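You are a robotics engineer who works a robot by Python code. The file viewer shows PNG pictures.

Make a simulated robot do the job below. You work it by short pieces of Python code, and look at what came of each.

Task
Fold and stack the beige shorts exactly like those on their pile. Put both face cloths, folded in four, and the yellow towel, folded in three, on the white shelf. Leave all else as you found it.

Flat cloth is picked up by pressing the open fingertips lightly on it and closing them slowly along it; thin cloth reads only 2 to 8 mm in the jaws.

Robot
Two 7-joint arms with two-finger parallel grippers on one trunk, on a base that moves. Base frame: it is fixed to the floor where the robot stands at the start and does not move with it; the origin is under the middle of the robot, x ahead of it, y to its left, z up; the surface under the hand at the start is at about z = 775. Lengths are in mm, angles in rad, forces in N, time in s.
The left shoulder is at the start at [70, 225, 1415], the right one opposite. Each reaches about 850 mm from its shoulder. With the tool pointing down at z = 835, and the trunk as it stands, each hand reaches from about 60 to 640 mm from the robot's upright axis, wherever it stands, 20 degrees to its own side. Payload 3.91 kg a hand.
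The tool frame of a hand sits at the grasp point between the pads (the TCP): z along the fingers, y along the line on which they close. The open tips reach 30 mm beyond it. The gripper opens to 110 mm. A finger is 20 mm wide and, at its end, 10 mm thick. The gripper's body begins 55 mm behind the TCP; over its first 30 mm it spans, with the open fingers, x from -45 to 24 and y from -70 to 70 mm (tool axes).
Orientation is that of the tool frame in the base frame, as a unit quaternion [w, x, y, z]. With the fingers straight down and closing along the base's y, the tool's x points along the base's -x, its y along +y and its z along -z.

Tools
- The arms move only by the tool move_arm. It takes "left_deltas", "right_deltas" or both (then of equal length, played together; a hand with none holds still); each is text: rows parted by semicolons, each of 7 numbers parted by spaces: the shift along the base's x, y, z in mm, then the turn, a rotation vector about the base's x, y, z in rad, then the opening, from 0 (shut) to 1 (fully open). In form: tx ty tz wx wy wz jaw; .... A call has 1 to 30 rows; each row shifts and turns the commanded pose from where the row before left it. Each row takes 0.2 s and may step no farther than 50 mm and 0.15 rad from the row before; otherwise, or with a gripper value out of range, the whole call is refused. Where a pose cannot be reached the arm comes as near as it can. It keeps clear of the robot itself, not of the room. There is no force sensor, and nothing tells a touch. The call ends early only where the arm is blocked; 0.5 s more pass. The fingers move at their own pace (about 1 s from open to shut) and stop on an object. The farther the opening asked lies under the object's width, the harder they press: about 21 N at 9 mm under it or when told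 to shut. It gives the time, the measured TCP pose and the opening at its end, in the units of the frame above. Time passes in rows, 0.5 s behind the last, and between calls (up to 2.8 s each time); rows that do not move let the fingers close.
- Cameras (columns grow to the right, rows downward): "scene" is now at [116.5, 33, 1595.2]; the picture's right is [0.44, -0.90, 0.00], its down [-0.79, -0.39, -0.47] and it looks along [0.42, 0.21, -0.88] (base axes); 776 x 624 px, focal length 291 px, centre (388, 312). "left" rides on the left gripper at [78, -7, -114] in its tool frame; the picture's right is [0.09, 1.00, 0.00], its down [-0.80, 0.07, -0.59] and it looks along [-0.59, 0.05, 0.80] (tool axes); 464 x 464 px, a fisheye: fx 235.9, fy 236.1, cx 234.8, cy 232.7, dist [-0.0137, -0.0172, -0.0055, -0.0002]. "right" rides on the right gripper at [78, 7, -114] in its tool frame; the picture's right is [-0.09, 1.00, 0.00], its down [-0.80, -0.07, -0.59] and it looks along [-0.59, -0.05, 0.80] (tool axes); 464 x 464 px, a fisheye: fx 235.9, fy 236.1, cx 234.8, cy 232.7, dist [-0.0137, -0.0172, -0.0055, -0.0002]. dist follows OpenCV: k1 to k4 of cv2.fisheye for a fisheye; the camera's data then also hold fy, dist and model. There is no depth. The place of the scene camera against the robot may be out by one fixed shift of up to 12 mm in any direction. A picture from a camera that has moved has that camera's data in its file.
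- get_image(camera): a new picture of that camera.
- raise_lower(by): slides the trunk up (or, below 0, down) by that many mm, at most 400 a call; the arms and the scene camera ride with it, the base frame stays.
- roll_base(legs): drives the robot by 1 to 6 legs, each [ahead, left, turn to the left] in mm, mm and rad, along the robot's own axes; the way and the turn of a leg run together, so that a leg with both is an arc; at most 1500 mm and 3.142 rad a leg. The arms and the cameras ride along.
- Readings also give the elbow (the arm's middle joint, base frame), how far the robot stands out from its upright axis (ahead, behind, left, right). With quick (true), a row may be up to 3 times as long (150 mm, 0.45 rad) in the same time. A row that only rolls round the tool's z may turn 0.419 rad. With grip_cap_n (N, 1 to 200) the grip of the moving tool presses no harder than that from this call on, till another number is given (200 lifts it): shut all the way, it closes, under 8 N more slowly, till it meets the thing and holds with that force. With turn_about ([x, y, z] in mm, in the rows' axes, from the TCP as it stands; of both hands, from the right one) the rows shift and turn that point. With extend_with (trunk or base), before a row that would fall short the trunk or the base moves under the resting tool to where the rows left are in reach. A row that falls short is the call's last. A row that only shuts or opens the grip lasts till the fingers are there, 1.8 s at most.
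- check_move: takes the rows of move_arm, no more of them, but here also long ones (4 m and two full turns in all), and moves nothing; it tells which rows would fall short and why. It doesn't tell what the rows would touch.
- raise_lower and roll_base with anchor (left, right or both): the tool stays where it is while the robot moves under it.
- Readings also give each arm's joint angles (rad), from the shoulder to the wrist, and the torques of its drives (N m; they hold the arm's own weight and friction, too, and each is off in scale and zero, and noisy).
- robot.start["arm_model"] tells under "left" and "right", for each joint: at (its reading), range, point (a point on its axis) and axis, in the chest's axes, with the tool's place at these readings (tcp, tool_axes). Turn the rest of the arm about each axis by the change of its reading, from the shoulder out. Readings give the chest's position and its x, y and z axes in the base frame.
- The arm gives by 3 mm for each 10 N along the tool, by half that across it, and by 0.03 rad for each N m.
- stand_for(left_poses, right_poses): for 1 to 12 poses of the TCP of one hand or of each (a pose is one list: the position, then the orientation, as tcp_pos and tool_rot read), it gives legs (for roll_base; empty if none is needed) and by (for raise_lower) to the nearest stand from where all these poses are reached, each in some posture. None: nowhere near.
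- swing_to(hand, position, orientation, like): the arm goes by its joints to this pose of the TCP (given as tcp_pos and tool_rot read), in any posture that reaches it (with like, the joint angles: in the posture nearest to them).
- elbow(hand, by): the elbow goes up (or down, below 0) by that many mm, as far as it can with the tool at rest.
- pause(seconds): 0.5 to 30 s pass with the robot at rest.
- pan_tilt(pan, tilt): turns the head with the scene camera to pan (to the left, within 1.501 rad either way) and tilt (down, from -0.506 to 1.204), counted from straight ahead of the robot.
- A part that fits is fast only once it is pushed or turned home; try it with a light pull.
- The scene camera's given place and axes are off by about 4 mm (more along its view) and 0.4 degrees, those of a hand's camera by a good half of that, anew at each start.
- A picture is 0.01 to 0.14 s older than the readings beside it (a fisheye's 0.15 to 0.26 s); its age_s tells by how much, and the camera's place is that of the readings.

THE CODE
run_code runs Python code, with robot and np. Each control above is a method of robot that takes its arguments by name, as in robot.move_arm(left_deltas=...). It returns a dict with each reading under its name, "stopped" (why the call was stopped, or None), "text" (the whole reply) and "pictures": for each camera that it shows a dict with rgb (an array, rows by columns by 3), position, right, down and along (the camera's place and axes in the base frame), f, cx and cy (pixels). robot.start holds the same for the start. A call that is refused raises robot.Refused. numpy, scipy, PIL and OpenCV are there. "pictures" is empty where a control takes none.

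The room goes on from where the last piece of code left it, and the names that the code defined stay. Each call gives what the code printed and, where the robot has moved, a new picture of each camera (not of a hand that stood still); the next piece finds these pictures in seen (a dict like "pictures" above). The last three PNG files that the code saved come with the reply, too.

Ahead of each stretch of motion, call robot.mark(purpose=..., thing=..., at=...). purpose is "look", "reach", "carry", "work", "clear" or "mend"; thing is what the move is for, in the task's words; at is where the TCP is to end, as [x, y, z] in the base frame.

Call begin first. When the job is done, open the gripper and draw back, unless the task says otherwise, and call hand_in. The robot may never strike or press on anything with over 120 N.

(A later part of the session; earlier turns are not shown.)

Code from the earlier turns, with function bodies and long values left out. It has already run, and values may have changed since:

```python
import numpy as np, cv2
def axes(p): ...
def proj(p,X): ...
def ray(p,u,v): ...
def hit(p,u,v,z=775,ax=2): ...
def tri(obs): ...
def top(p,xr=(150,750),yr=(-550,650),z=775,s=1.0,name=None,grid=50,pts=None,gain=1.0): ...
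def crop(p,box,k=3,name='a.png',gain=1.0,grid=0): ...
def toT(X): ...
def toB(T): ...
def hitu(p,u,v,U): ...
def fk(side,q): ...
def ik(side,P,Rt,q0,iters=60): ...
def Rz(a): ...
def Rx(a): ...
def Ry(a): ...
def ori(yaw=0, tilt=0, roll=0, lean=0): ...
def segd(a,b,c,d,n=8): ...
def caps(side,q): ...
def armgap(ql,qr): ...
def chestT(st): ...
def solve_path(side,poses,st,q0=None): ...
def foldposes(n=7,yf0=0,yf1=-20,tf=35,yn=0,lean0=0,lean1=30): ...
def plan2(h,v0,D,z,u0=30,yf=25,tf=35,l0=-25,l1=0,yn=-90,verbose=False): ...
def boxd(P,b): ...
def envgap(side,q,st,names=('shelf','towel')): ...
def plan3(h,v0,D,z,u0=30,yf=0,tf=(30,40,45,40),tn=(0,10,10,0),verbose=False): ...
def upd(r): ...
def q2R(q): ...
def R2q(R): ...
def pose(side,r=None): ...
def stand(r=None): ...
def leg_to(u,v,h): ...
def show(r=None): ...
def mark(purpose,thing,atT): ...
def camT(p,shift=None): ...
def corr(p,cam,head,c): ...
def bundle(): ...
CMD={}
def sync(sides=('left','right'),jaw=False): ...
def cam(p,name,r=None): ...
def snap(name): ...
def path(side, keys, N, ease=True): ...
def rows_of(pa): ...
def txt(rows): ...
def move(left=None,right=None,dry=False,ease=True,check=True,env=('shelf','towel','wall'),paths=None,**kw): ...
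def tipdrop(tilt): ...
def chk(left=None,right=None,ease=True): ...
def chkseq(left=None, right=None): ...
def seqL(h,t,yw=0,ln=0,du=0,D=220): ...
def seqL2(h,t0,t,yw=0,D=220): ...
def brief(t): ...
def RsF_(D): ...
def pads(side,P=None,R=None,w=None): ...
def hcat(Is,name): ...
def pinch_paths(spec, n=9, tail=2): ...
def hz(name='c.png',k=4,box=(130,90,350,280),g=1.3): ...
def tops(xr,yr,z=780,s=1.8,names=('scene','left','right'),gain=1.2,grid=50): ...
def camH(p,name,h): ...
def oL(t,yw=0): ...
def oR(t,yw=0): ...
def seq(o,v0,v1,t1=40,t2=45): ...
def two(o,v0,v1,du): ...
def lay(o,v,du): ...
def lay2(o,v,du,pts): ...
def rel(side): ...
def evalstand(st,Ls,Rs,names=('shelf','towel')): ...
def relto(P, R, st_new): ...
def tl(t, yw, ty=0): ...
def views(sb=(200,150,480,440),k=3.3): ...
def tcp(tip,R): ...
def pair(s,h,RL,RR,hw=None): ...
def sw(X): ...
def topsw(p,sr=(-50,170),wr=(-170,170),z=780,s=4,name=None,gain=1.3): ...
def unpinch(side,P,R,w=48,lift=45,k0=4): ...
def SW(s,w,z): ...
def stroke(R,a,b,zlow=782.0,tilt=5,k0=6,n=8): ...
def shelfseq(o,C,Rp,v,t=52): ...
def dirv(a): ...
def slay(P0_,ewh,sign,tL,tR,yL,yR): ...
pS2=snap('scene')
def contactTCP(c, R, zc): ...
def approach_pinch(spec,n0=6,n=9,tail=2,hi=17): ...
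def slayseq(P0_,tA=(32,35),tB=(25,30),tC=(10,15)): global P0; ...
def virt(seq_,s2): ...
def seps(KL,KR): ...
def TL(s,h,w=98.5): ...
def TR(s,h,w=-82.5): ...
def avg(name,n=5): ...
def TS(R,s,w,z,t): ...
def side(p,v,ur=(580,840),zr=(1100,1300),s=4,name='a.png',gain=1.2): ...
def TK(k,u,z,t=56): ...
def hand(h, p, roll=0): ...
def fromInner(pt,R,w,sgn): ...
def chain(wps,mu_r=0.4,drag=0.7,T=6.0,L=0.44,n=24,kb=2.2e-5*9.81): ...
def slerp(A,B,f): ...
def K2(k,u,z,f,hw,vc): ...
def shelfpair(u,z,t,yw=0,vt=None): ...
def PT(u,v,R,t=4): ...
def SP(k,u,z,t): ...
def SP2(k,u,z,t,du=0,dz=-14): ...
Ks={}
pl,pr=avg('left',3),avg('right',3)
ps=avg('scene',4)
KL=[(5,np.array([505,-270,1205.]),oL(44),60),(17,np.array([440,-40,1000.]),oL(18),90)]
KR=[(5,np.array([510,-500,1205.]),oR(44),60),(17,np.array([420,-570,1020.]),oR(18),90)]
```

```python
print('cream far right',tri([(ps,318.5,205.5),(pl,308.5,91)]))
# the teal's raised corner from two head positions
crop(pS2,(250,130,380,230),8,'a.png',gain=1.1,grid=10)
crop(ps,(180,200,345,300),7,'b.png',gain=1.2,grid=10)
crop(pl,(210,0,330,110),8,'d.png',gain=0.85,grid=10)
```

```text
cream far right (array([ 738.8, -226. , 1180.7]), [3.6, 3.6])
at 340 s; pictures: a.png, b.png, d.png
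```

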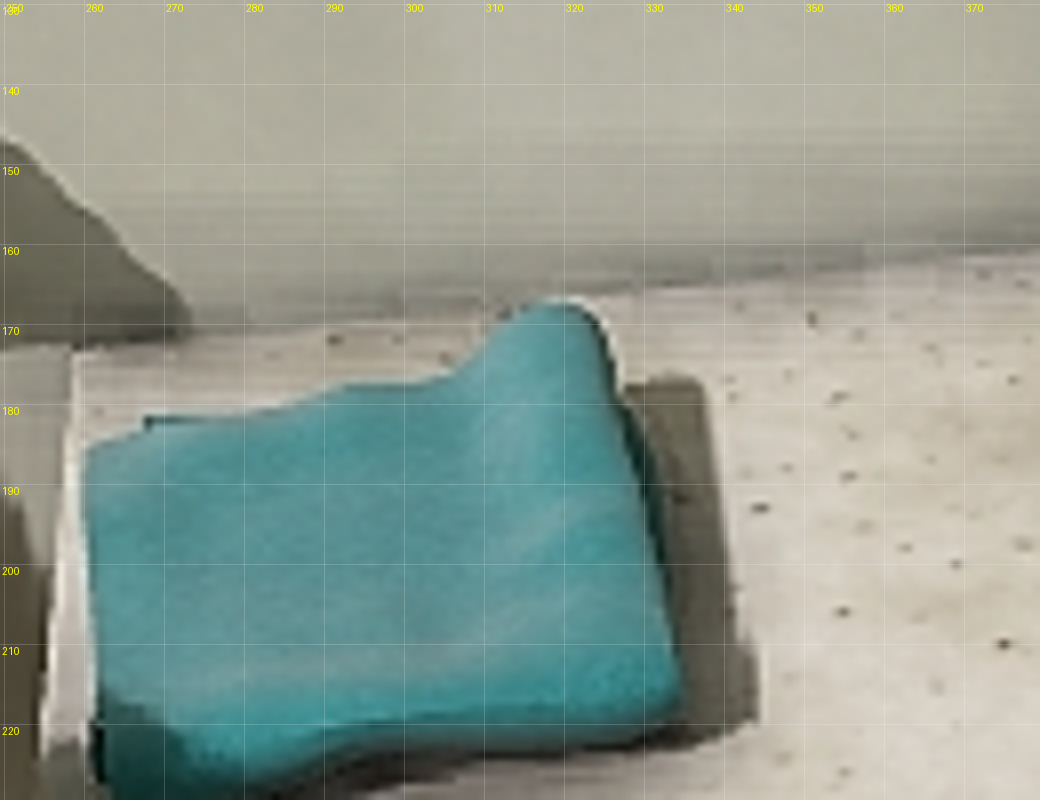

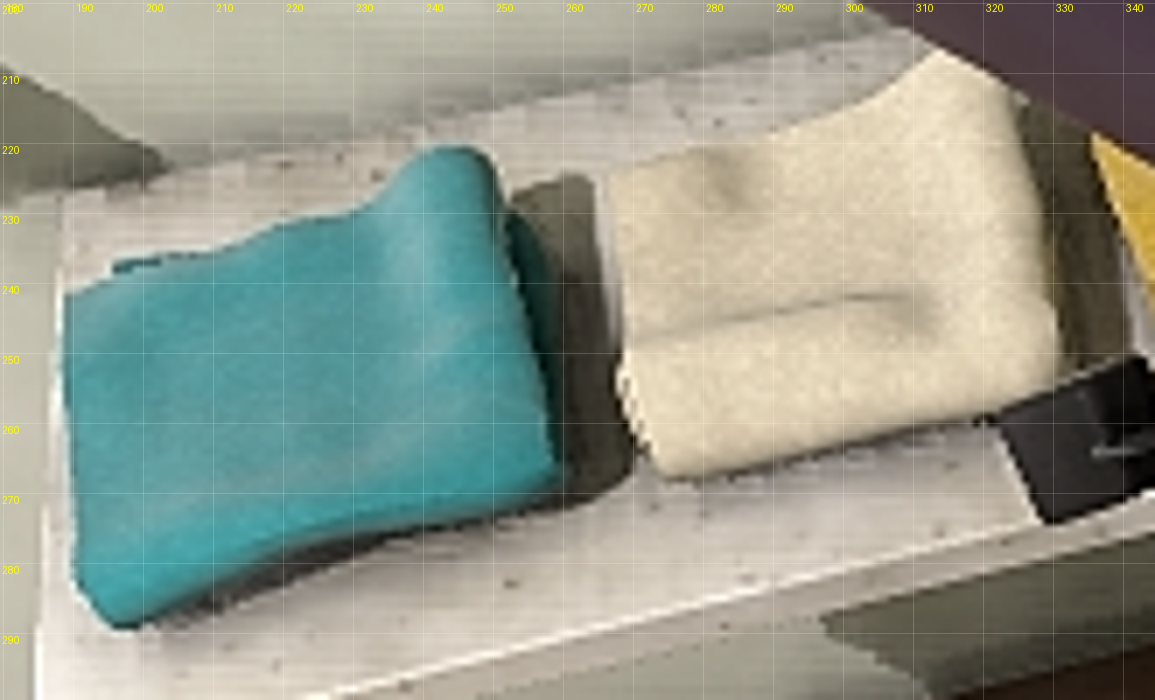

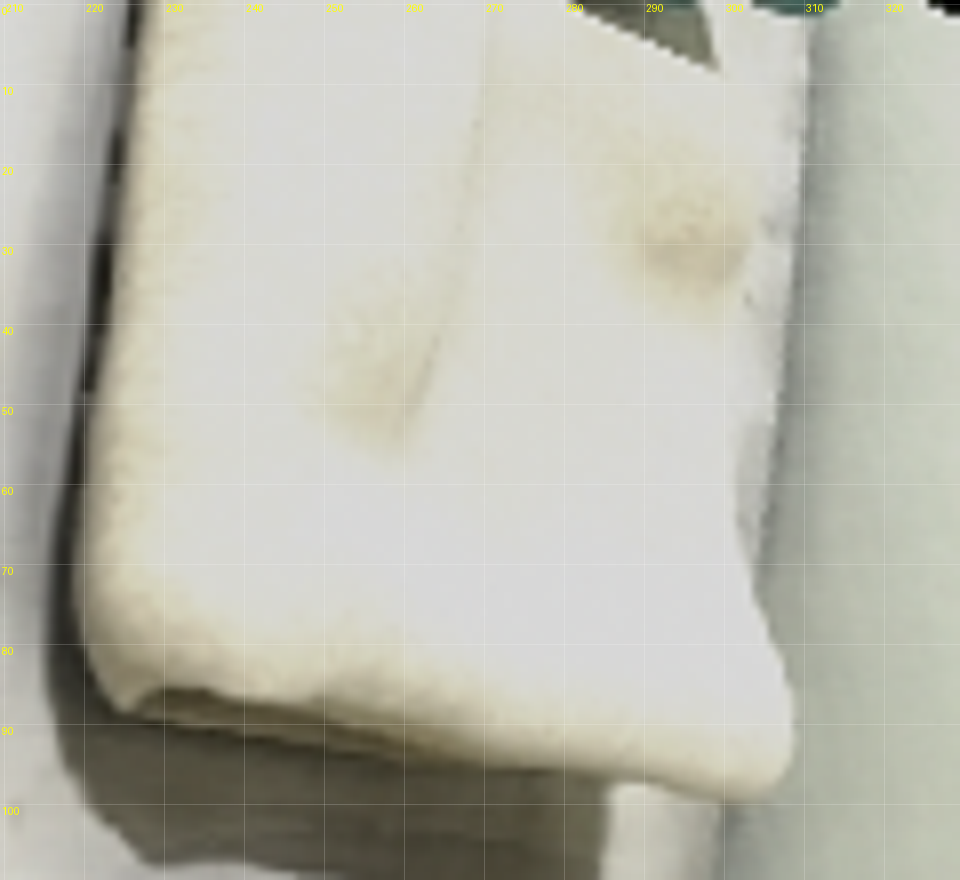

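```python
print('teal top',tri([(pS2,320,167.3),(ps,245,220.5)]),[hit(ps,245,220.5,z).round() for z in (1160,1175)])
print('teal right edge',[hit(ps,c,r_,z).round() for c,r_,z in((250.5,228,1165),(255,248,1160),(258.5,266,1150))],[hit(pS2,c,r_,z).round() for c,r_,z in((325.5,174,1165),(330,195,1160),(334,215,1150))])
print('cream right edge',[hit(pl,c,r_,z).round() for c,r_,z in((303,99,1168),(270,94,1160),(226,88,1148))])
RpL,RpR=oL(32),oR(32)
def pat(v,u,z,R): 
    y=R[:,1]; low=30*R[:,2]+10*y*(-np.sign(y[2])); return np.array([u,v,z])-low
sqL=[(pat(-120,690,1215,RpL),RpL),(pat(-76,738,1195,RpL),RpL),(pat(-76,738,1140,RpL),RpL),(pat(-84,665,1140,RpL),RpL)]
sqR=[(pat(-290,690,1215,RpR),RpR),(pat(-229,738,1195,RpR),RpR),(pat(-229,738,1140,RpR),RpR),(pat(-223,665,1140,RpR),RpR)]
print(brief(chkseq(sqL,sqR)))
```

```text
teal top (array([ 768.9,  -70.8, 1159.8]), [1.1, 1.1]) [array([ 767.,  -72., 1160.]), array([ 747.,  -77., 1175.])]
teal right edge [array([ 733.,  -83., 1165.]), array([ 677.,  -86., 1160.]), array([ 636.,  -86., 1150.])] [array([ 737.,  -80., 1165.]), array([ 679.,  -83., 1160.]), array([ 635.,  -85., 1150.])]
cream right edge [array([ 754., -234., 1168.]), array([ 689., -234., 1160.]), array([ 635., -232., 1148.])]
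ok
at 340 s; pictures: scene
```

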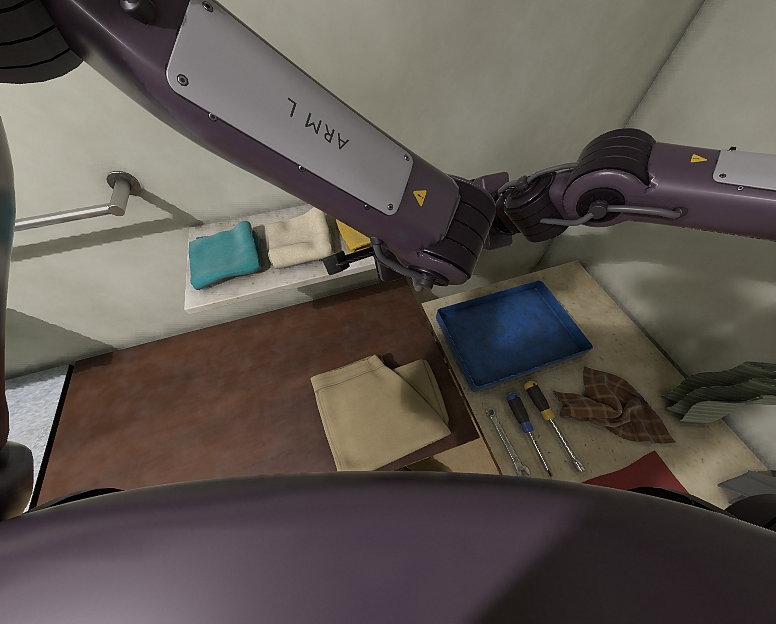

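```python
def patkeys(v,vmid,R,u=742):
    return [(7,pat(vmid,665,1212,R),R,0),(12,pat(v,u,1192,R),R,0),(17,pat(v,u,1141,R),R,0),(20,pat(v,u,1141,R),R,0),(26,pat(v,u-35,1200,R),R,0)]
KL=patkeys(-77,-160,RpL); KR=patkeys(-229,-325,RpR)
move(KL,KR,dry=True,env=('shelf','wall','postR'))
```

```text
left max step 33.6 0.067 rows 26
right max step 34.3 0.067 rows 26
left ik err 0.5 env {'shelf': 12, 'wall': 57, 'postR': 87} q end [1.83, 0.93, -1.7, 1.82, -1.4, -0.34, 1.16]
right ik err 0.5 env {'shelf': 12, 'wall': 57, 'postR': 282} q end [1.6, -0.1, -1.38, 1.0, -1.32, -0.46, 0.69]
arm gap 56
every row is in reach
at 340 s; pictures: scene
```

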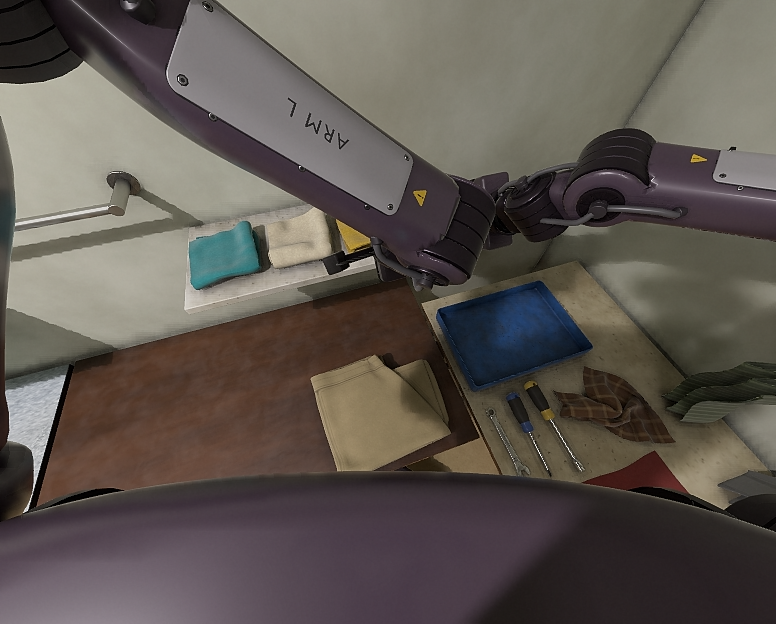

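```python
def patkeys(v,vmid,R,u=742):
    return [(7,pat(vmid,665,1212,R),R,0),(12,pat(v,u,1192,R),R,0),(17,pat(v,u,1141,R),R,0),(20,pat(v,u,1141,R),R,0),(24,pat(v,u-2,1182,R),R,0),(28,pat(v,u-50,1200,R),R,0)]
KL=patkeys(-77,-160,RpL); KR=patkeys(-229,-325,RpR)
mark('work','face cloths',KL[2][1])
r=move(KL,KR,env=('shelf','wall','postR'))
pl,pr=avg('left',3),avg('right',3)
hcat([crop(pl,(110,40,390,270),3.2,None,gain=1.0),crop(pr,(90,40,370,270),3.2,None,gain=1.1)],'c.png')
```

```text
left at [ 686.1  -75.7 1230.9] err [1.5 1.3 0.2] rot err 0.005 w 0.0 elbow [ 440.3  188.7 1509. ] tq [13.81, -2.71, 7.67, -2.38, 0.28, -0.55, -0.09]
  right at [ 685.4 -228.5 1230.8] err [0.8 0.5 0.1] rot err 0.007 w 0.0 elbow [ 351.5 -440.1 1496. ] tq [15.35, 2.13, 9.74, -4.14, 0.5, -0.66, 0.09]
at 347 s; pictures: scene, right, left, c.png
```

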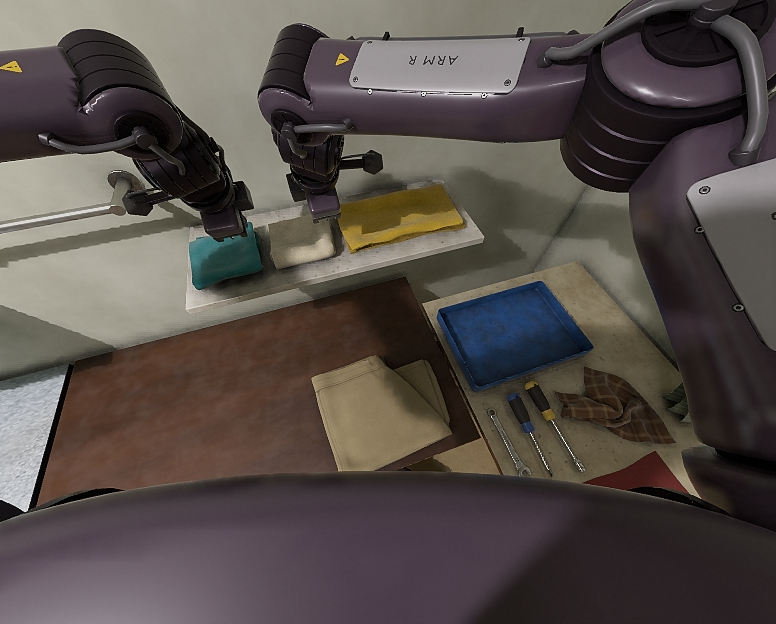

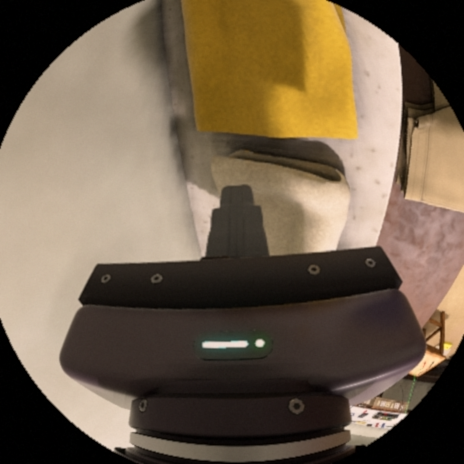

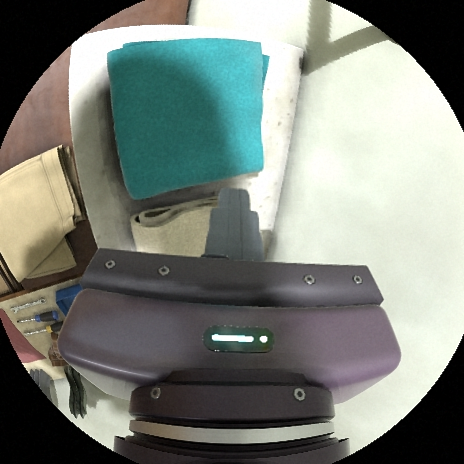

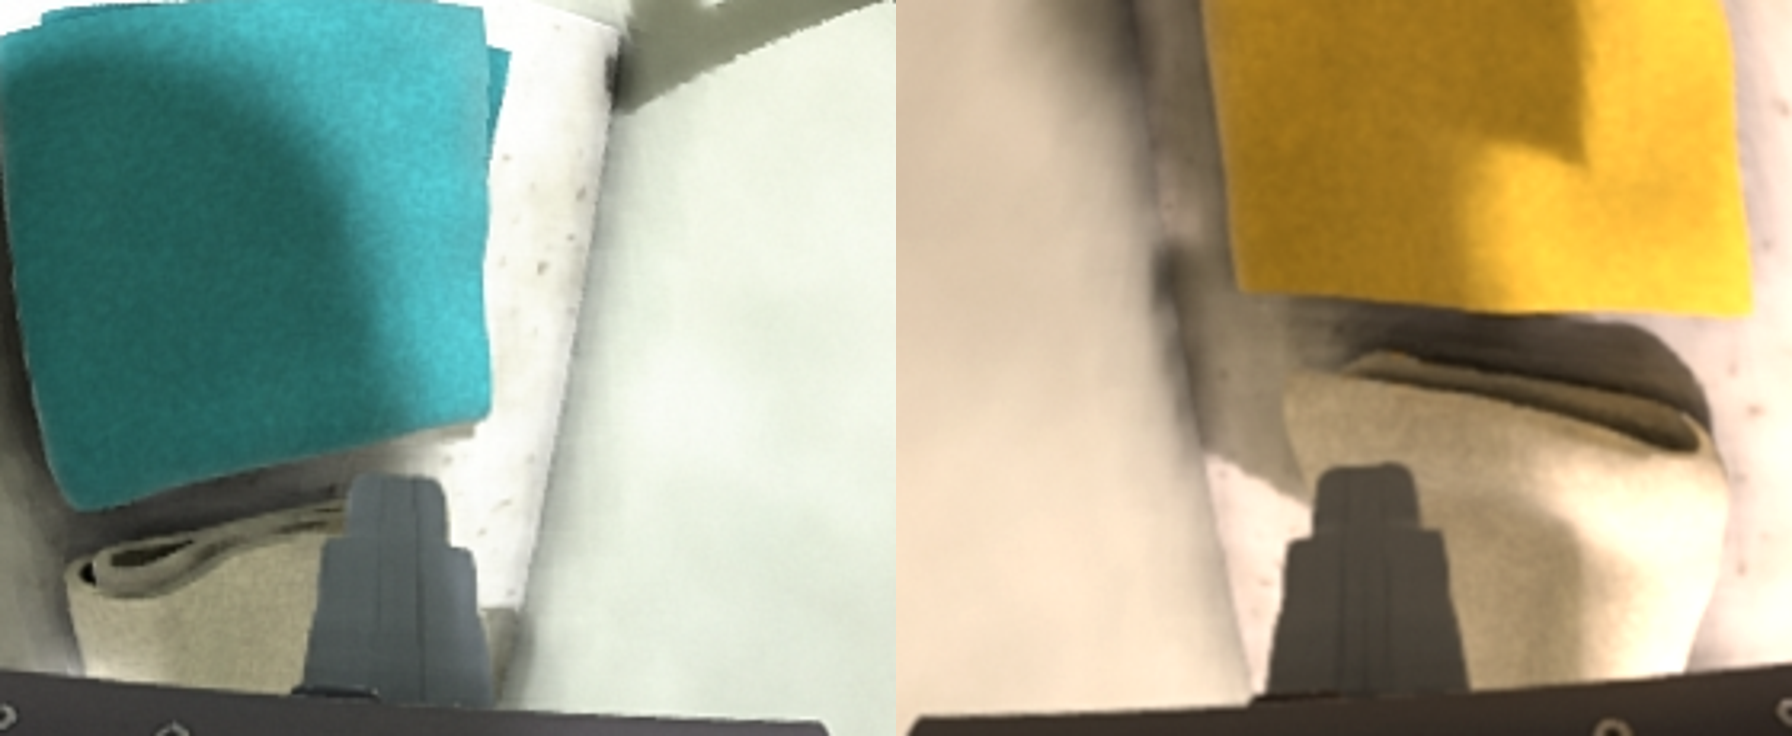

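```python
ps2=avg('scene',3)
crop(ps2,(180,170,490,310),4,'a.png',gain=1.3)
top(pl,xr=(590,830),yr=(-130,70),z=1145,s=4,name='b.png',grid=20,gain=1.1)
top(pr,xr=(590,830),yr=(-300,-140),z=1145,s=4,name='d.png',grid=20,gain=1.2)
```

```text
at 347 s; pictures: a.png, b.png, d.png
```

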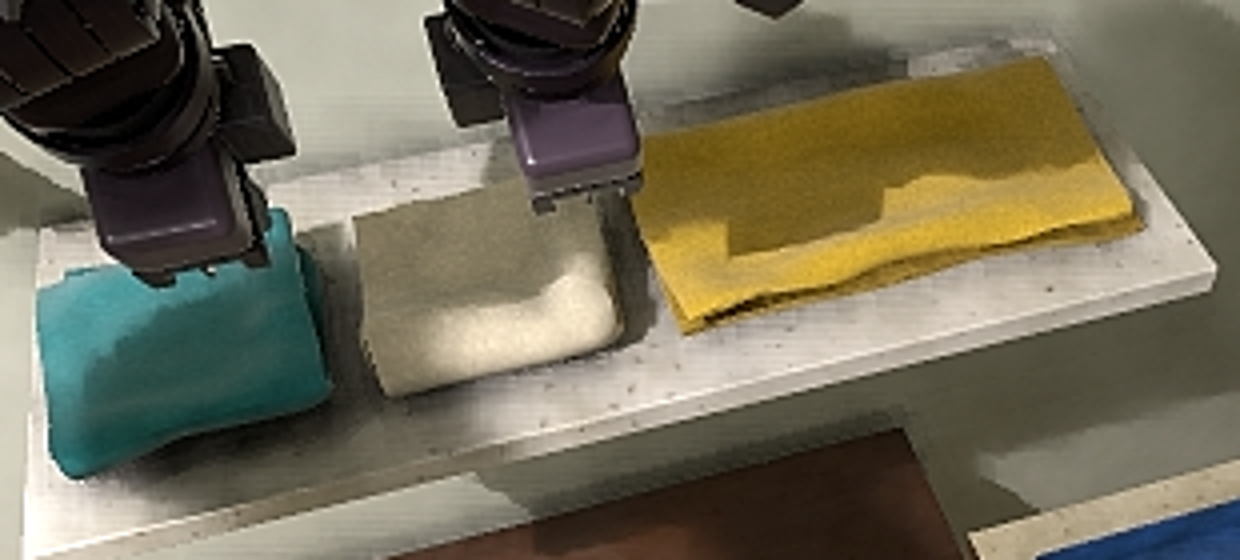

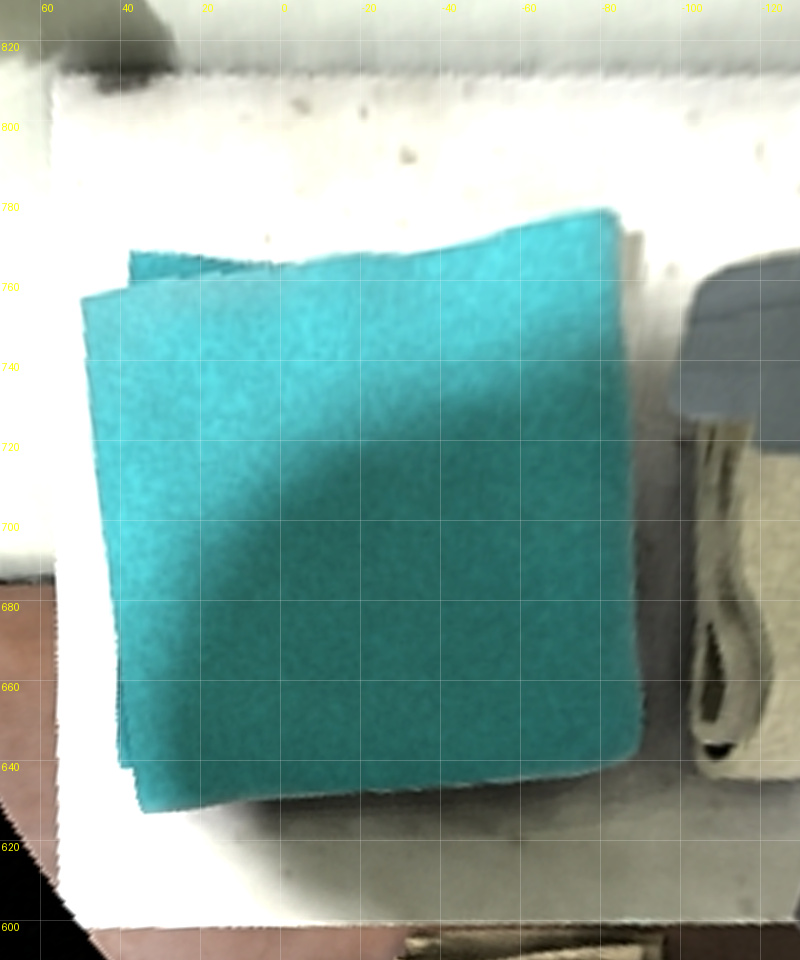

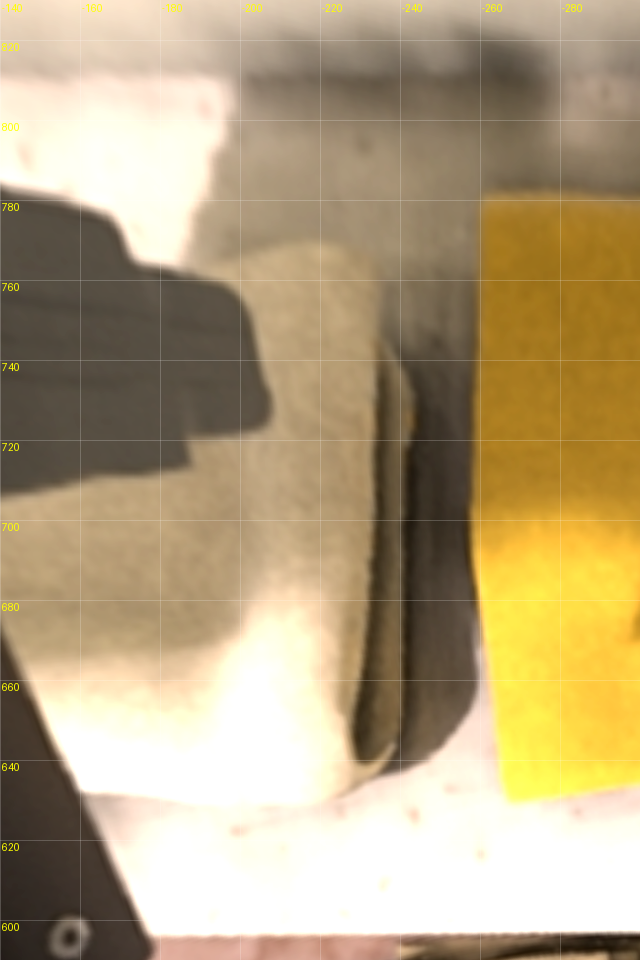

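```python
pr=avg('right',8); pl=avg('left',6)
crop(pr,(190,125,360,215),7,'a.png',gain=2.0)
crop(pl,(120,180,290,260),7,'b.png',gain=1.5)
```

```text
at 347 s; pictures: a.png, b.png
```

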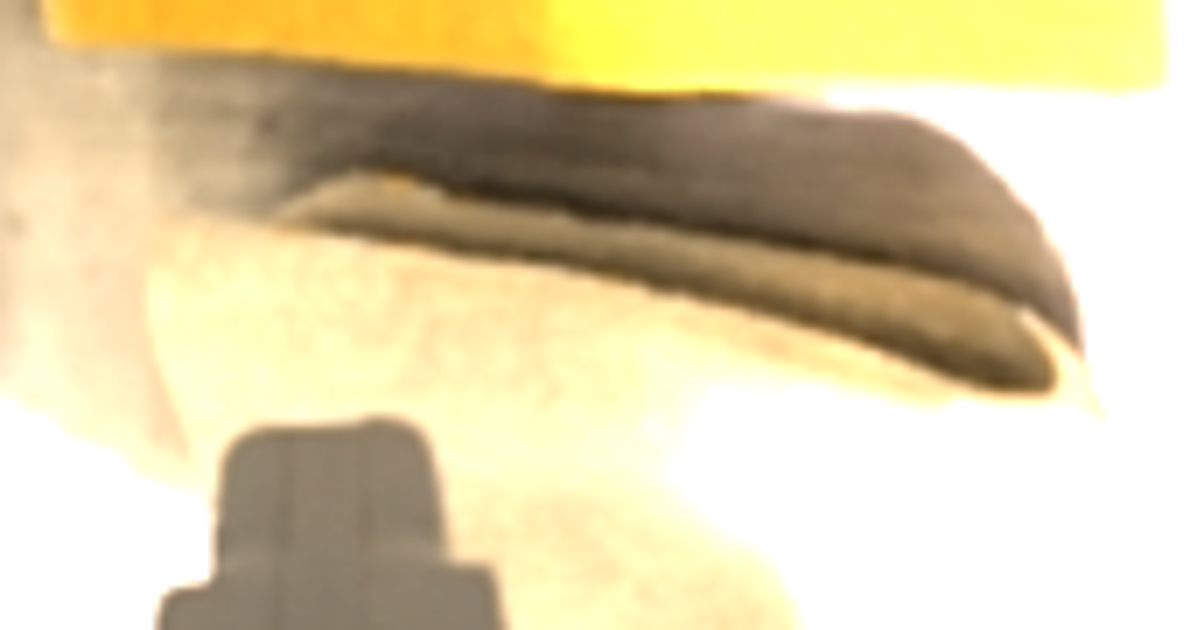

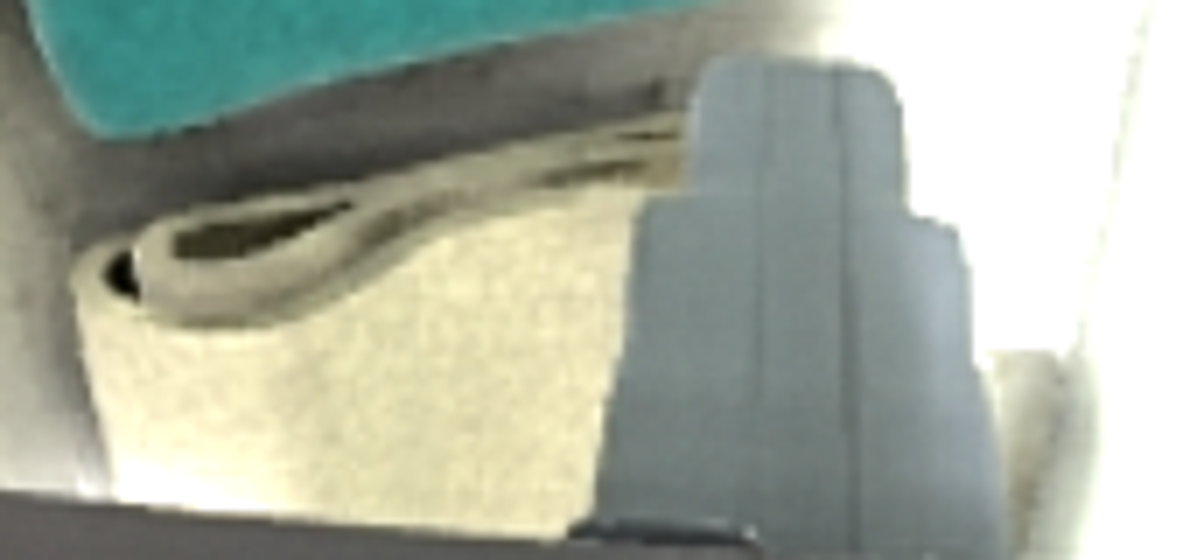

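```python
KL=[(8,np.array([520,-40,1215.]),oL(34),80),(17,np.array([450,20,1040.]),oL(18),105)]
KR=[(8,np.array([525,-340,1215.]),oR(34),80),(17,np.array([430,-560,1060.]),oR(18),105)]
move(KL,KR,dry=True,env=('shelf','wall','cloths','postR'))
```

```text
left max step 30.8 0.046 rows 17
right max step 43.1 0.046 rows 17
left ik err 39.8 env {'shelf': 50, 'wall': 106, 'cloths': 35, 'postR': 133} q end [0.28, 1.43, -0.77, 2.45, -1.2, -0.75, 1.12]
right ik err 0.4 env {'shelf': 64, 'wall': 107, 'cloths': 36, 'postR': 297} q end [1.11, 1.22, -1.34, 1.99, -1.14, -0.34, 0.35]
arm gap 56
left hand would fall short: row 8, 9, 10, 11 (row 8: joint 4, 5 at its end (1 is at the shoulder); short by 16.0 mm and 0.0 rad; another posture of the arm reaches the last pose; with extend_with the robot looks for a place from which the rows are in reach)
at 347 s; pictures: scene
```

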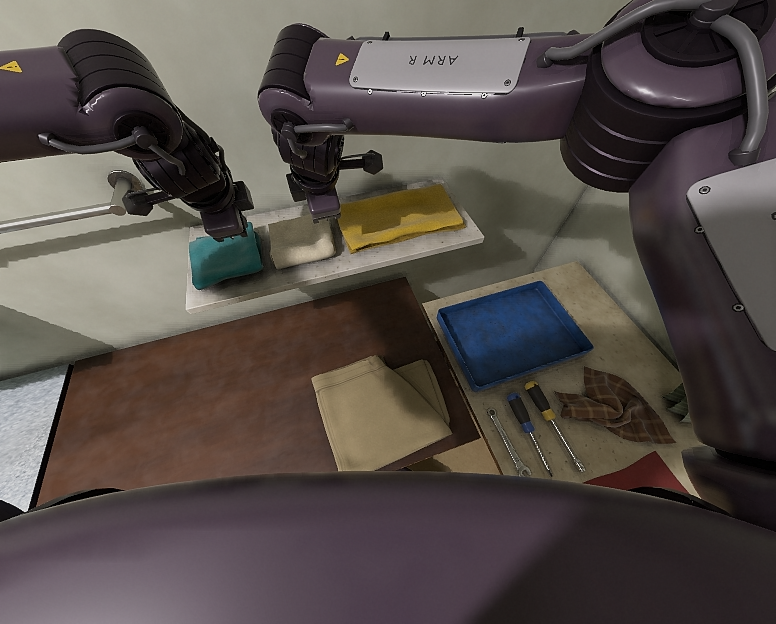

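```python
import inspect
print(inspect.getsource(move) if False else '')
A=np.array
for KLtry in ([(8,A([545,-130,1215.]),oL(34),80),(17,A([470,-90,1020.]),oL(18),105)],
              [(8,A([545,-100,1215.]),oL(34),80),(17,A([470,-60,1020.]),oL(18),105)]):
    KR=[(8,A([525,-340,1215.]),oR(34),80),(17,A([430,-560,1060.]),oR(18),105)]
    try:
        r=move(KLtry,KR,dry=True,env=('shelf','wall','cloths','postR'))
        print(r if not isinstance(r,dict) else r.get('text'))
    except Exception as e:
        print('ERR',e)
    print('-----')
```

```text
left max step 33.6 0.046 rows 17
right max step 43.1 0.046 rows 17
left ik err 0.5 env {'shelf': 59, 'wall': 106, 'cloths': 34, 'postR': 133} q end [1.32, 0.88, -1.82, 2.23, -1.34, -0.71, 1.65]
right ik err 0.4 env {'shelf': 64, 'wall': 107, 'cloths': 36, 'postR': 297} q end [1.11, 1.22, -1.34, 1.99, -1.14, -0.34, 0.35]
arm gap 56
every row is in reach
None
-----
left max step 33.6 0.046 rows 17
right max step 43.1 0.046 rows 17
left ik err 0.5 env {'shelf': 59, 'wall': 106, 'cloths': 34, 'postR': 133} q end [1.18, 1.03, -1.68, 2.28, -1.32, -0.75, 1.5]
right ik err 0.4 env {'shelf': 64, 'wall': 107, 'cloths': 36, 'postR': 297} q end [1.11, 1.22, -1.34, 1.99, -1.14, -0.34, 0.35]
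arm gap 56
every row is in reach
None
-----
at 347 s; pictures: scene
```

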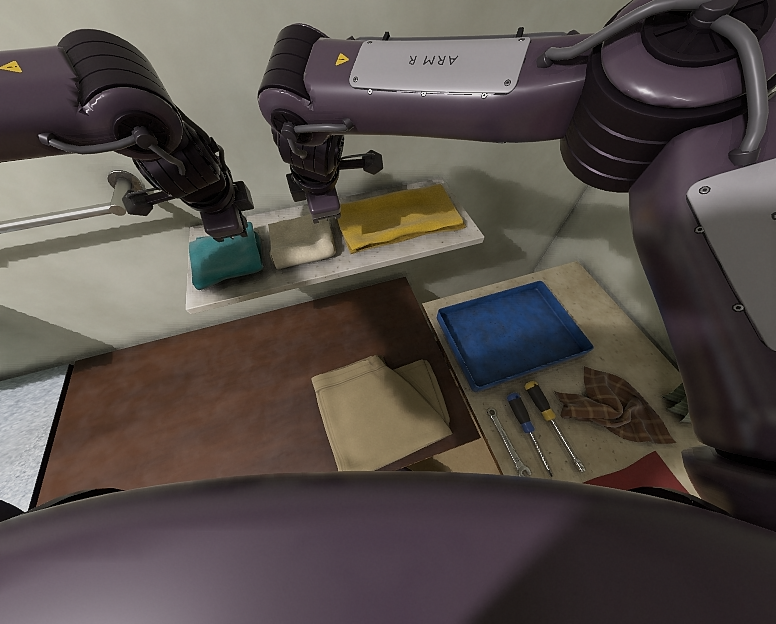

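```python
KL=[(8,A([545,-100,1215.]),oL(34),80),(17,A([470,-60,1020.]),oL(18),105)]
KR=[(8,A([525,-340,1215.]),oR(34),80),(17,A([430,-560,1060.]),oR(18),105)]
mark('clear','face cloths',A([470,-60,1020.]))
r=move(KL,KR,env=('shelf','wall','cloths','postR'))
print(r.get('stopped') if isinstance(r,dict) else r)
```

```text
left at [ 471.9  -58.1 1019.5] err [ 1.9  1.9 -0.5] rot err 0.009 w 105.3 elbow [ 458.   199.2 1397. ] tq [11.05, -0.07, 5.24, 2.28, -0.06, -0.29, -0.01]
  right at [ 430.8 -558.  1059.5] err [ 0.8  2.  -0.5] rot err 0.004 w 105.3 elbow [ 117.2 -691.5 1422.1] tq [9.9, -1.77, 10.61, 0.85, 0.48, -0.31, 0.09]
None
at 352 s; pictures: scene, right, left
```

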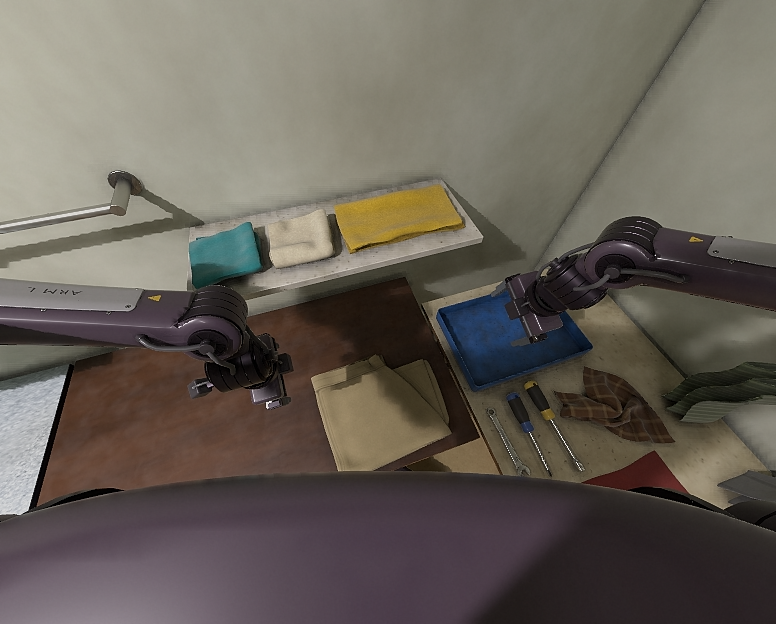

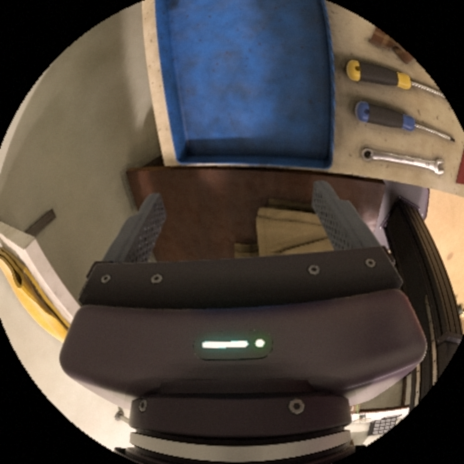

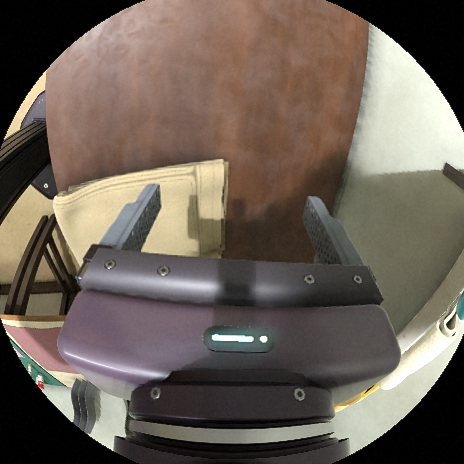

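```python
from PIL import Image
ims=[robot.get_image(camera='scene')['pictures']['scene']['rgb'].astype(float) for _ in range(4)]
im=np.mean(ims,0).astype(np.uint8)
Image.fromarray(im[160:320,170:500]).resize((1320,640),Image.BICUBIC).save('final_shelf.png')
Image.fromarray(im[330:490,290:490]).resize((1000,800),Image.BICUBIC).save('final_pile.png')
```

```text
at 352 s; pictures: final_shelf.png, final_pile.png
```

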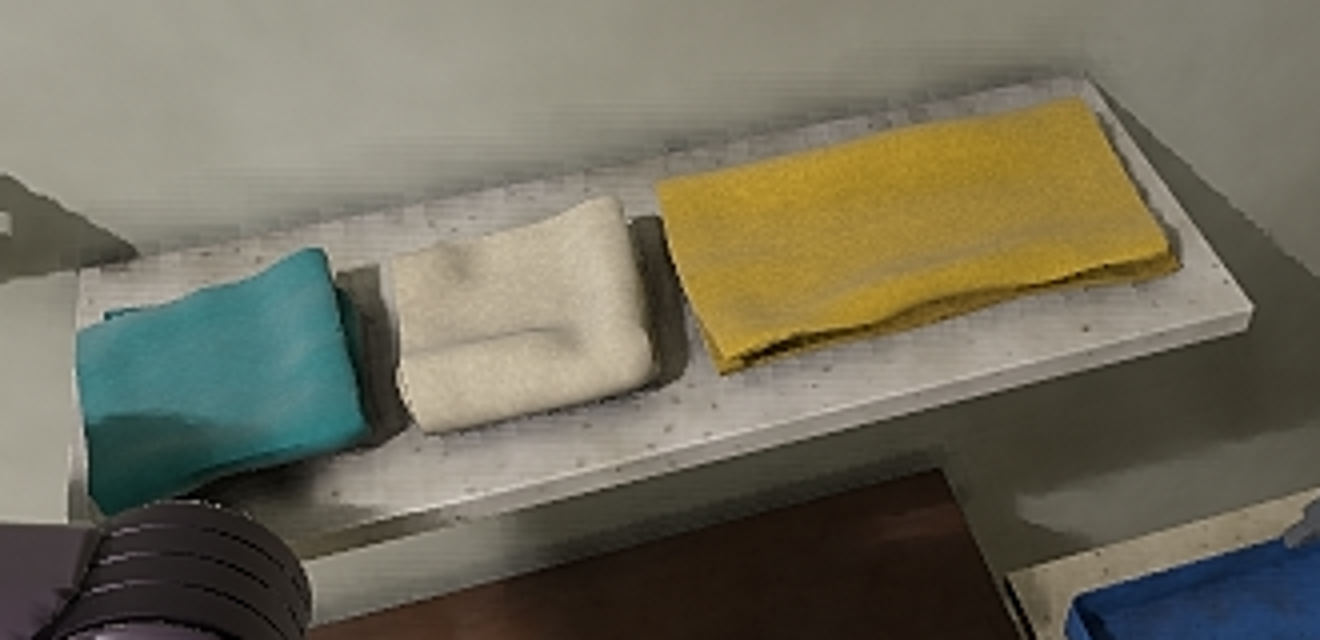

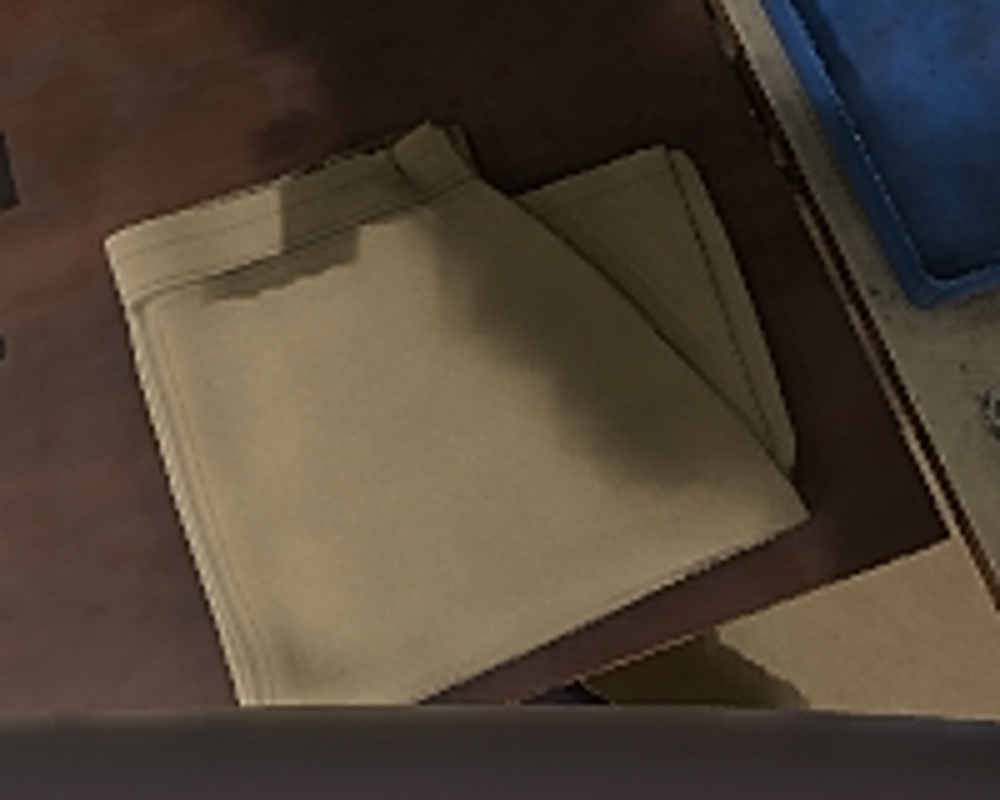

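Request:
hand_in()

```text
Handed in.
```

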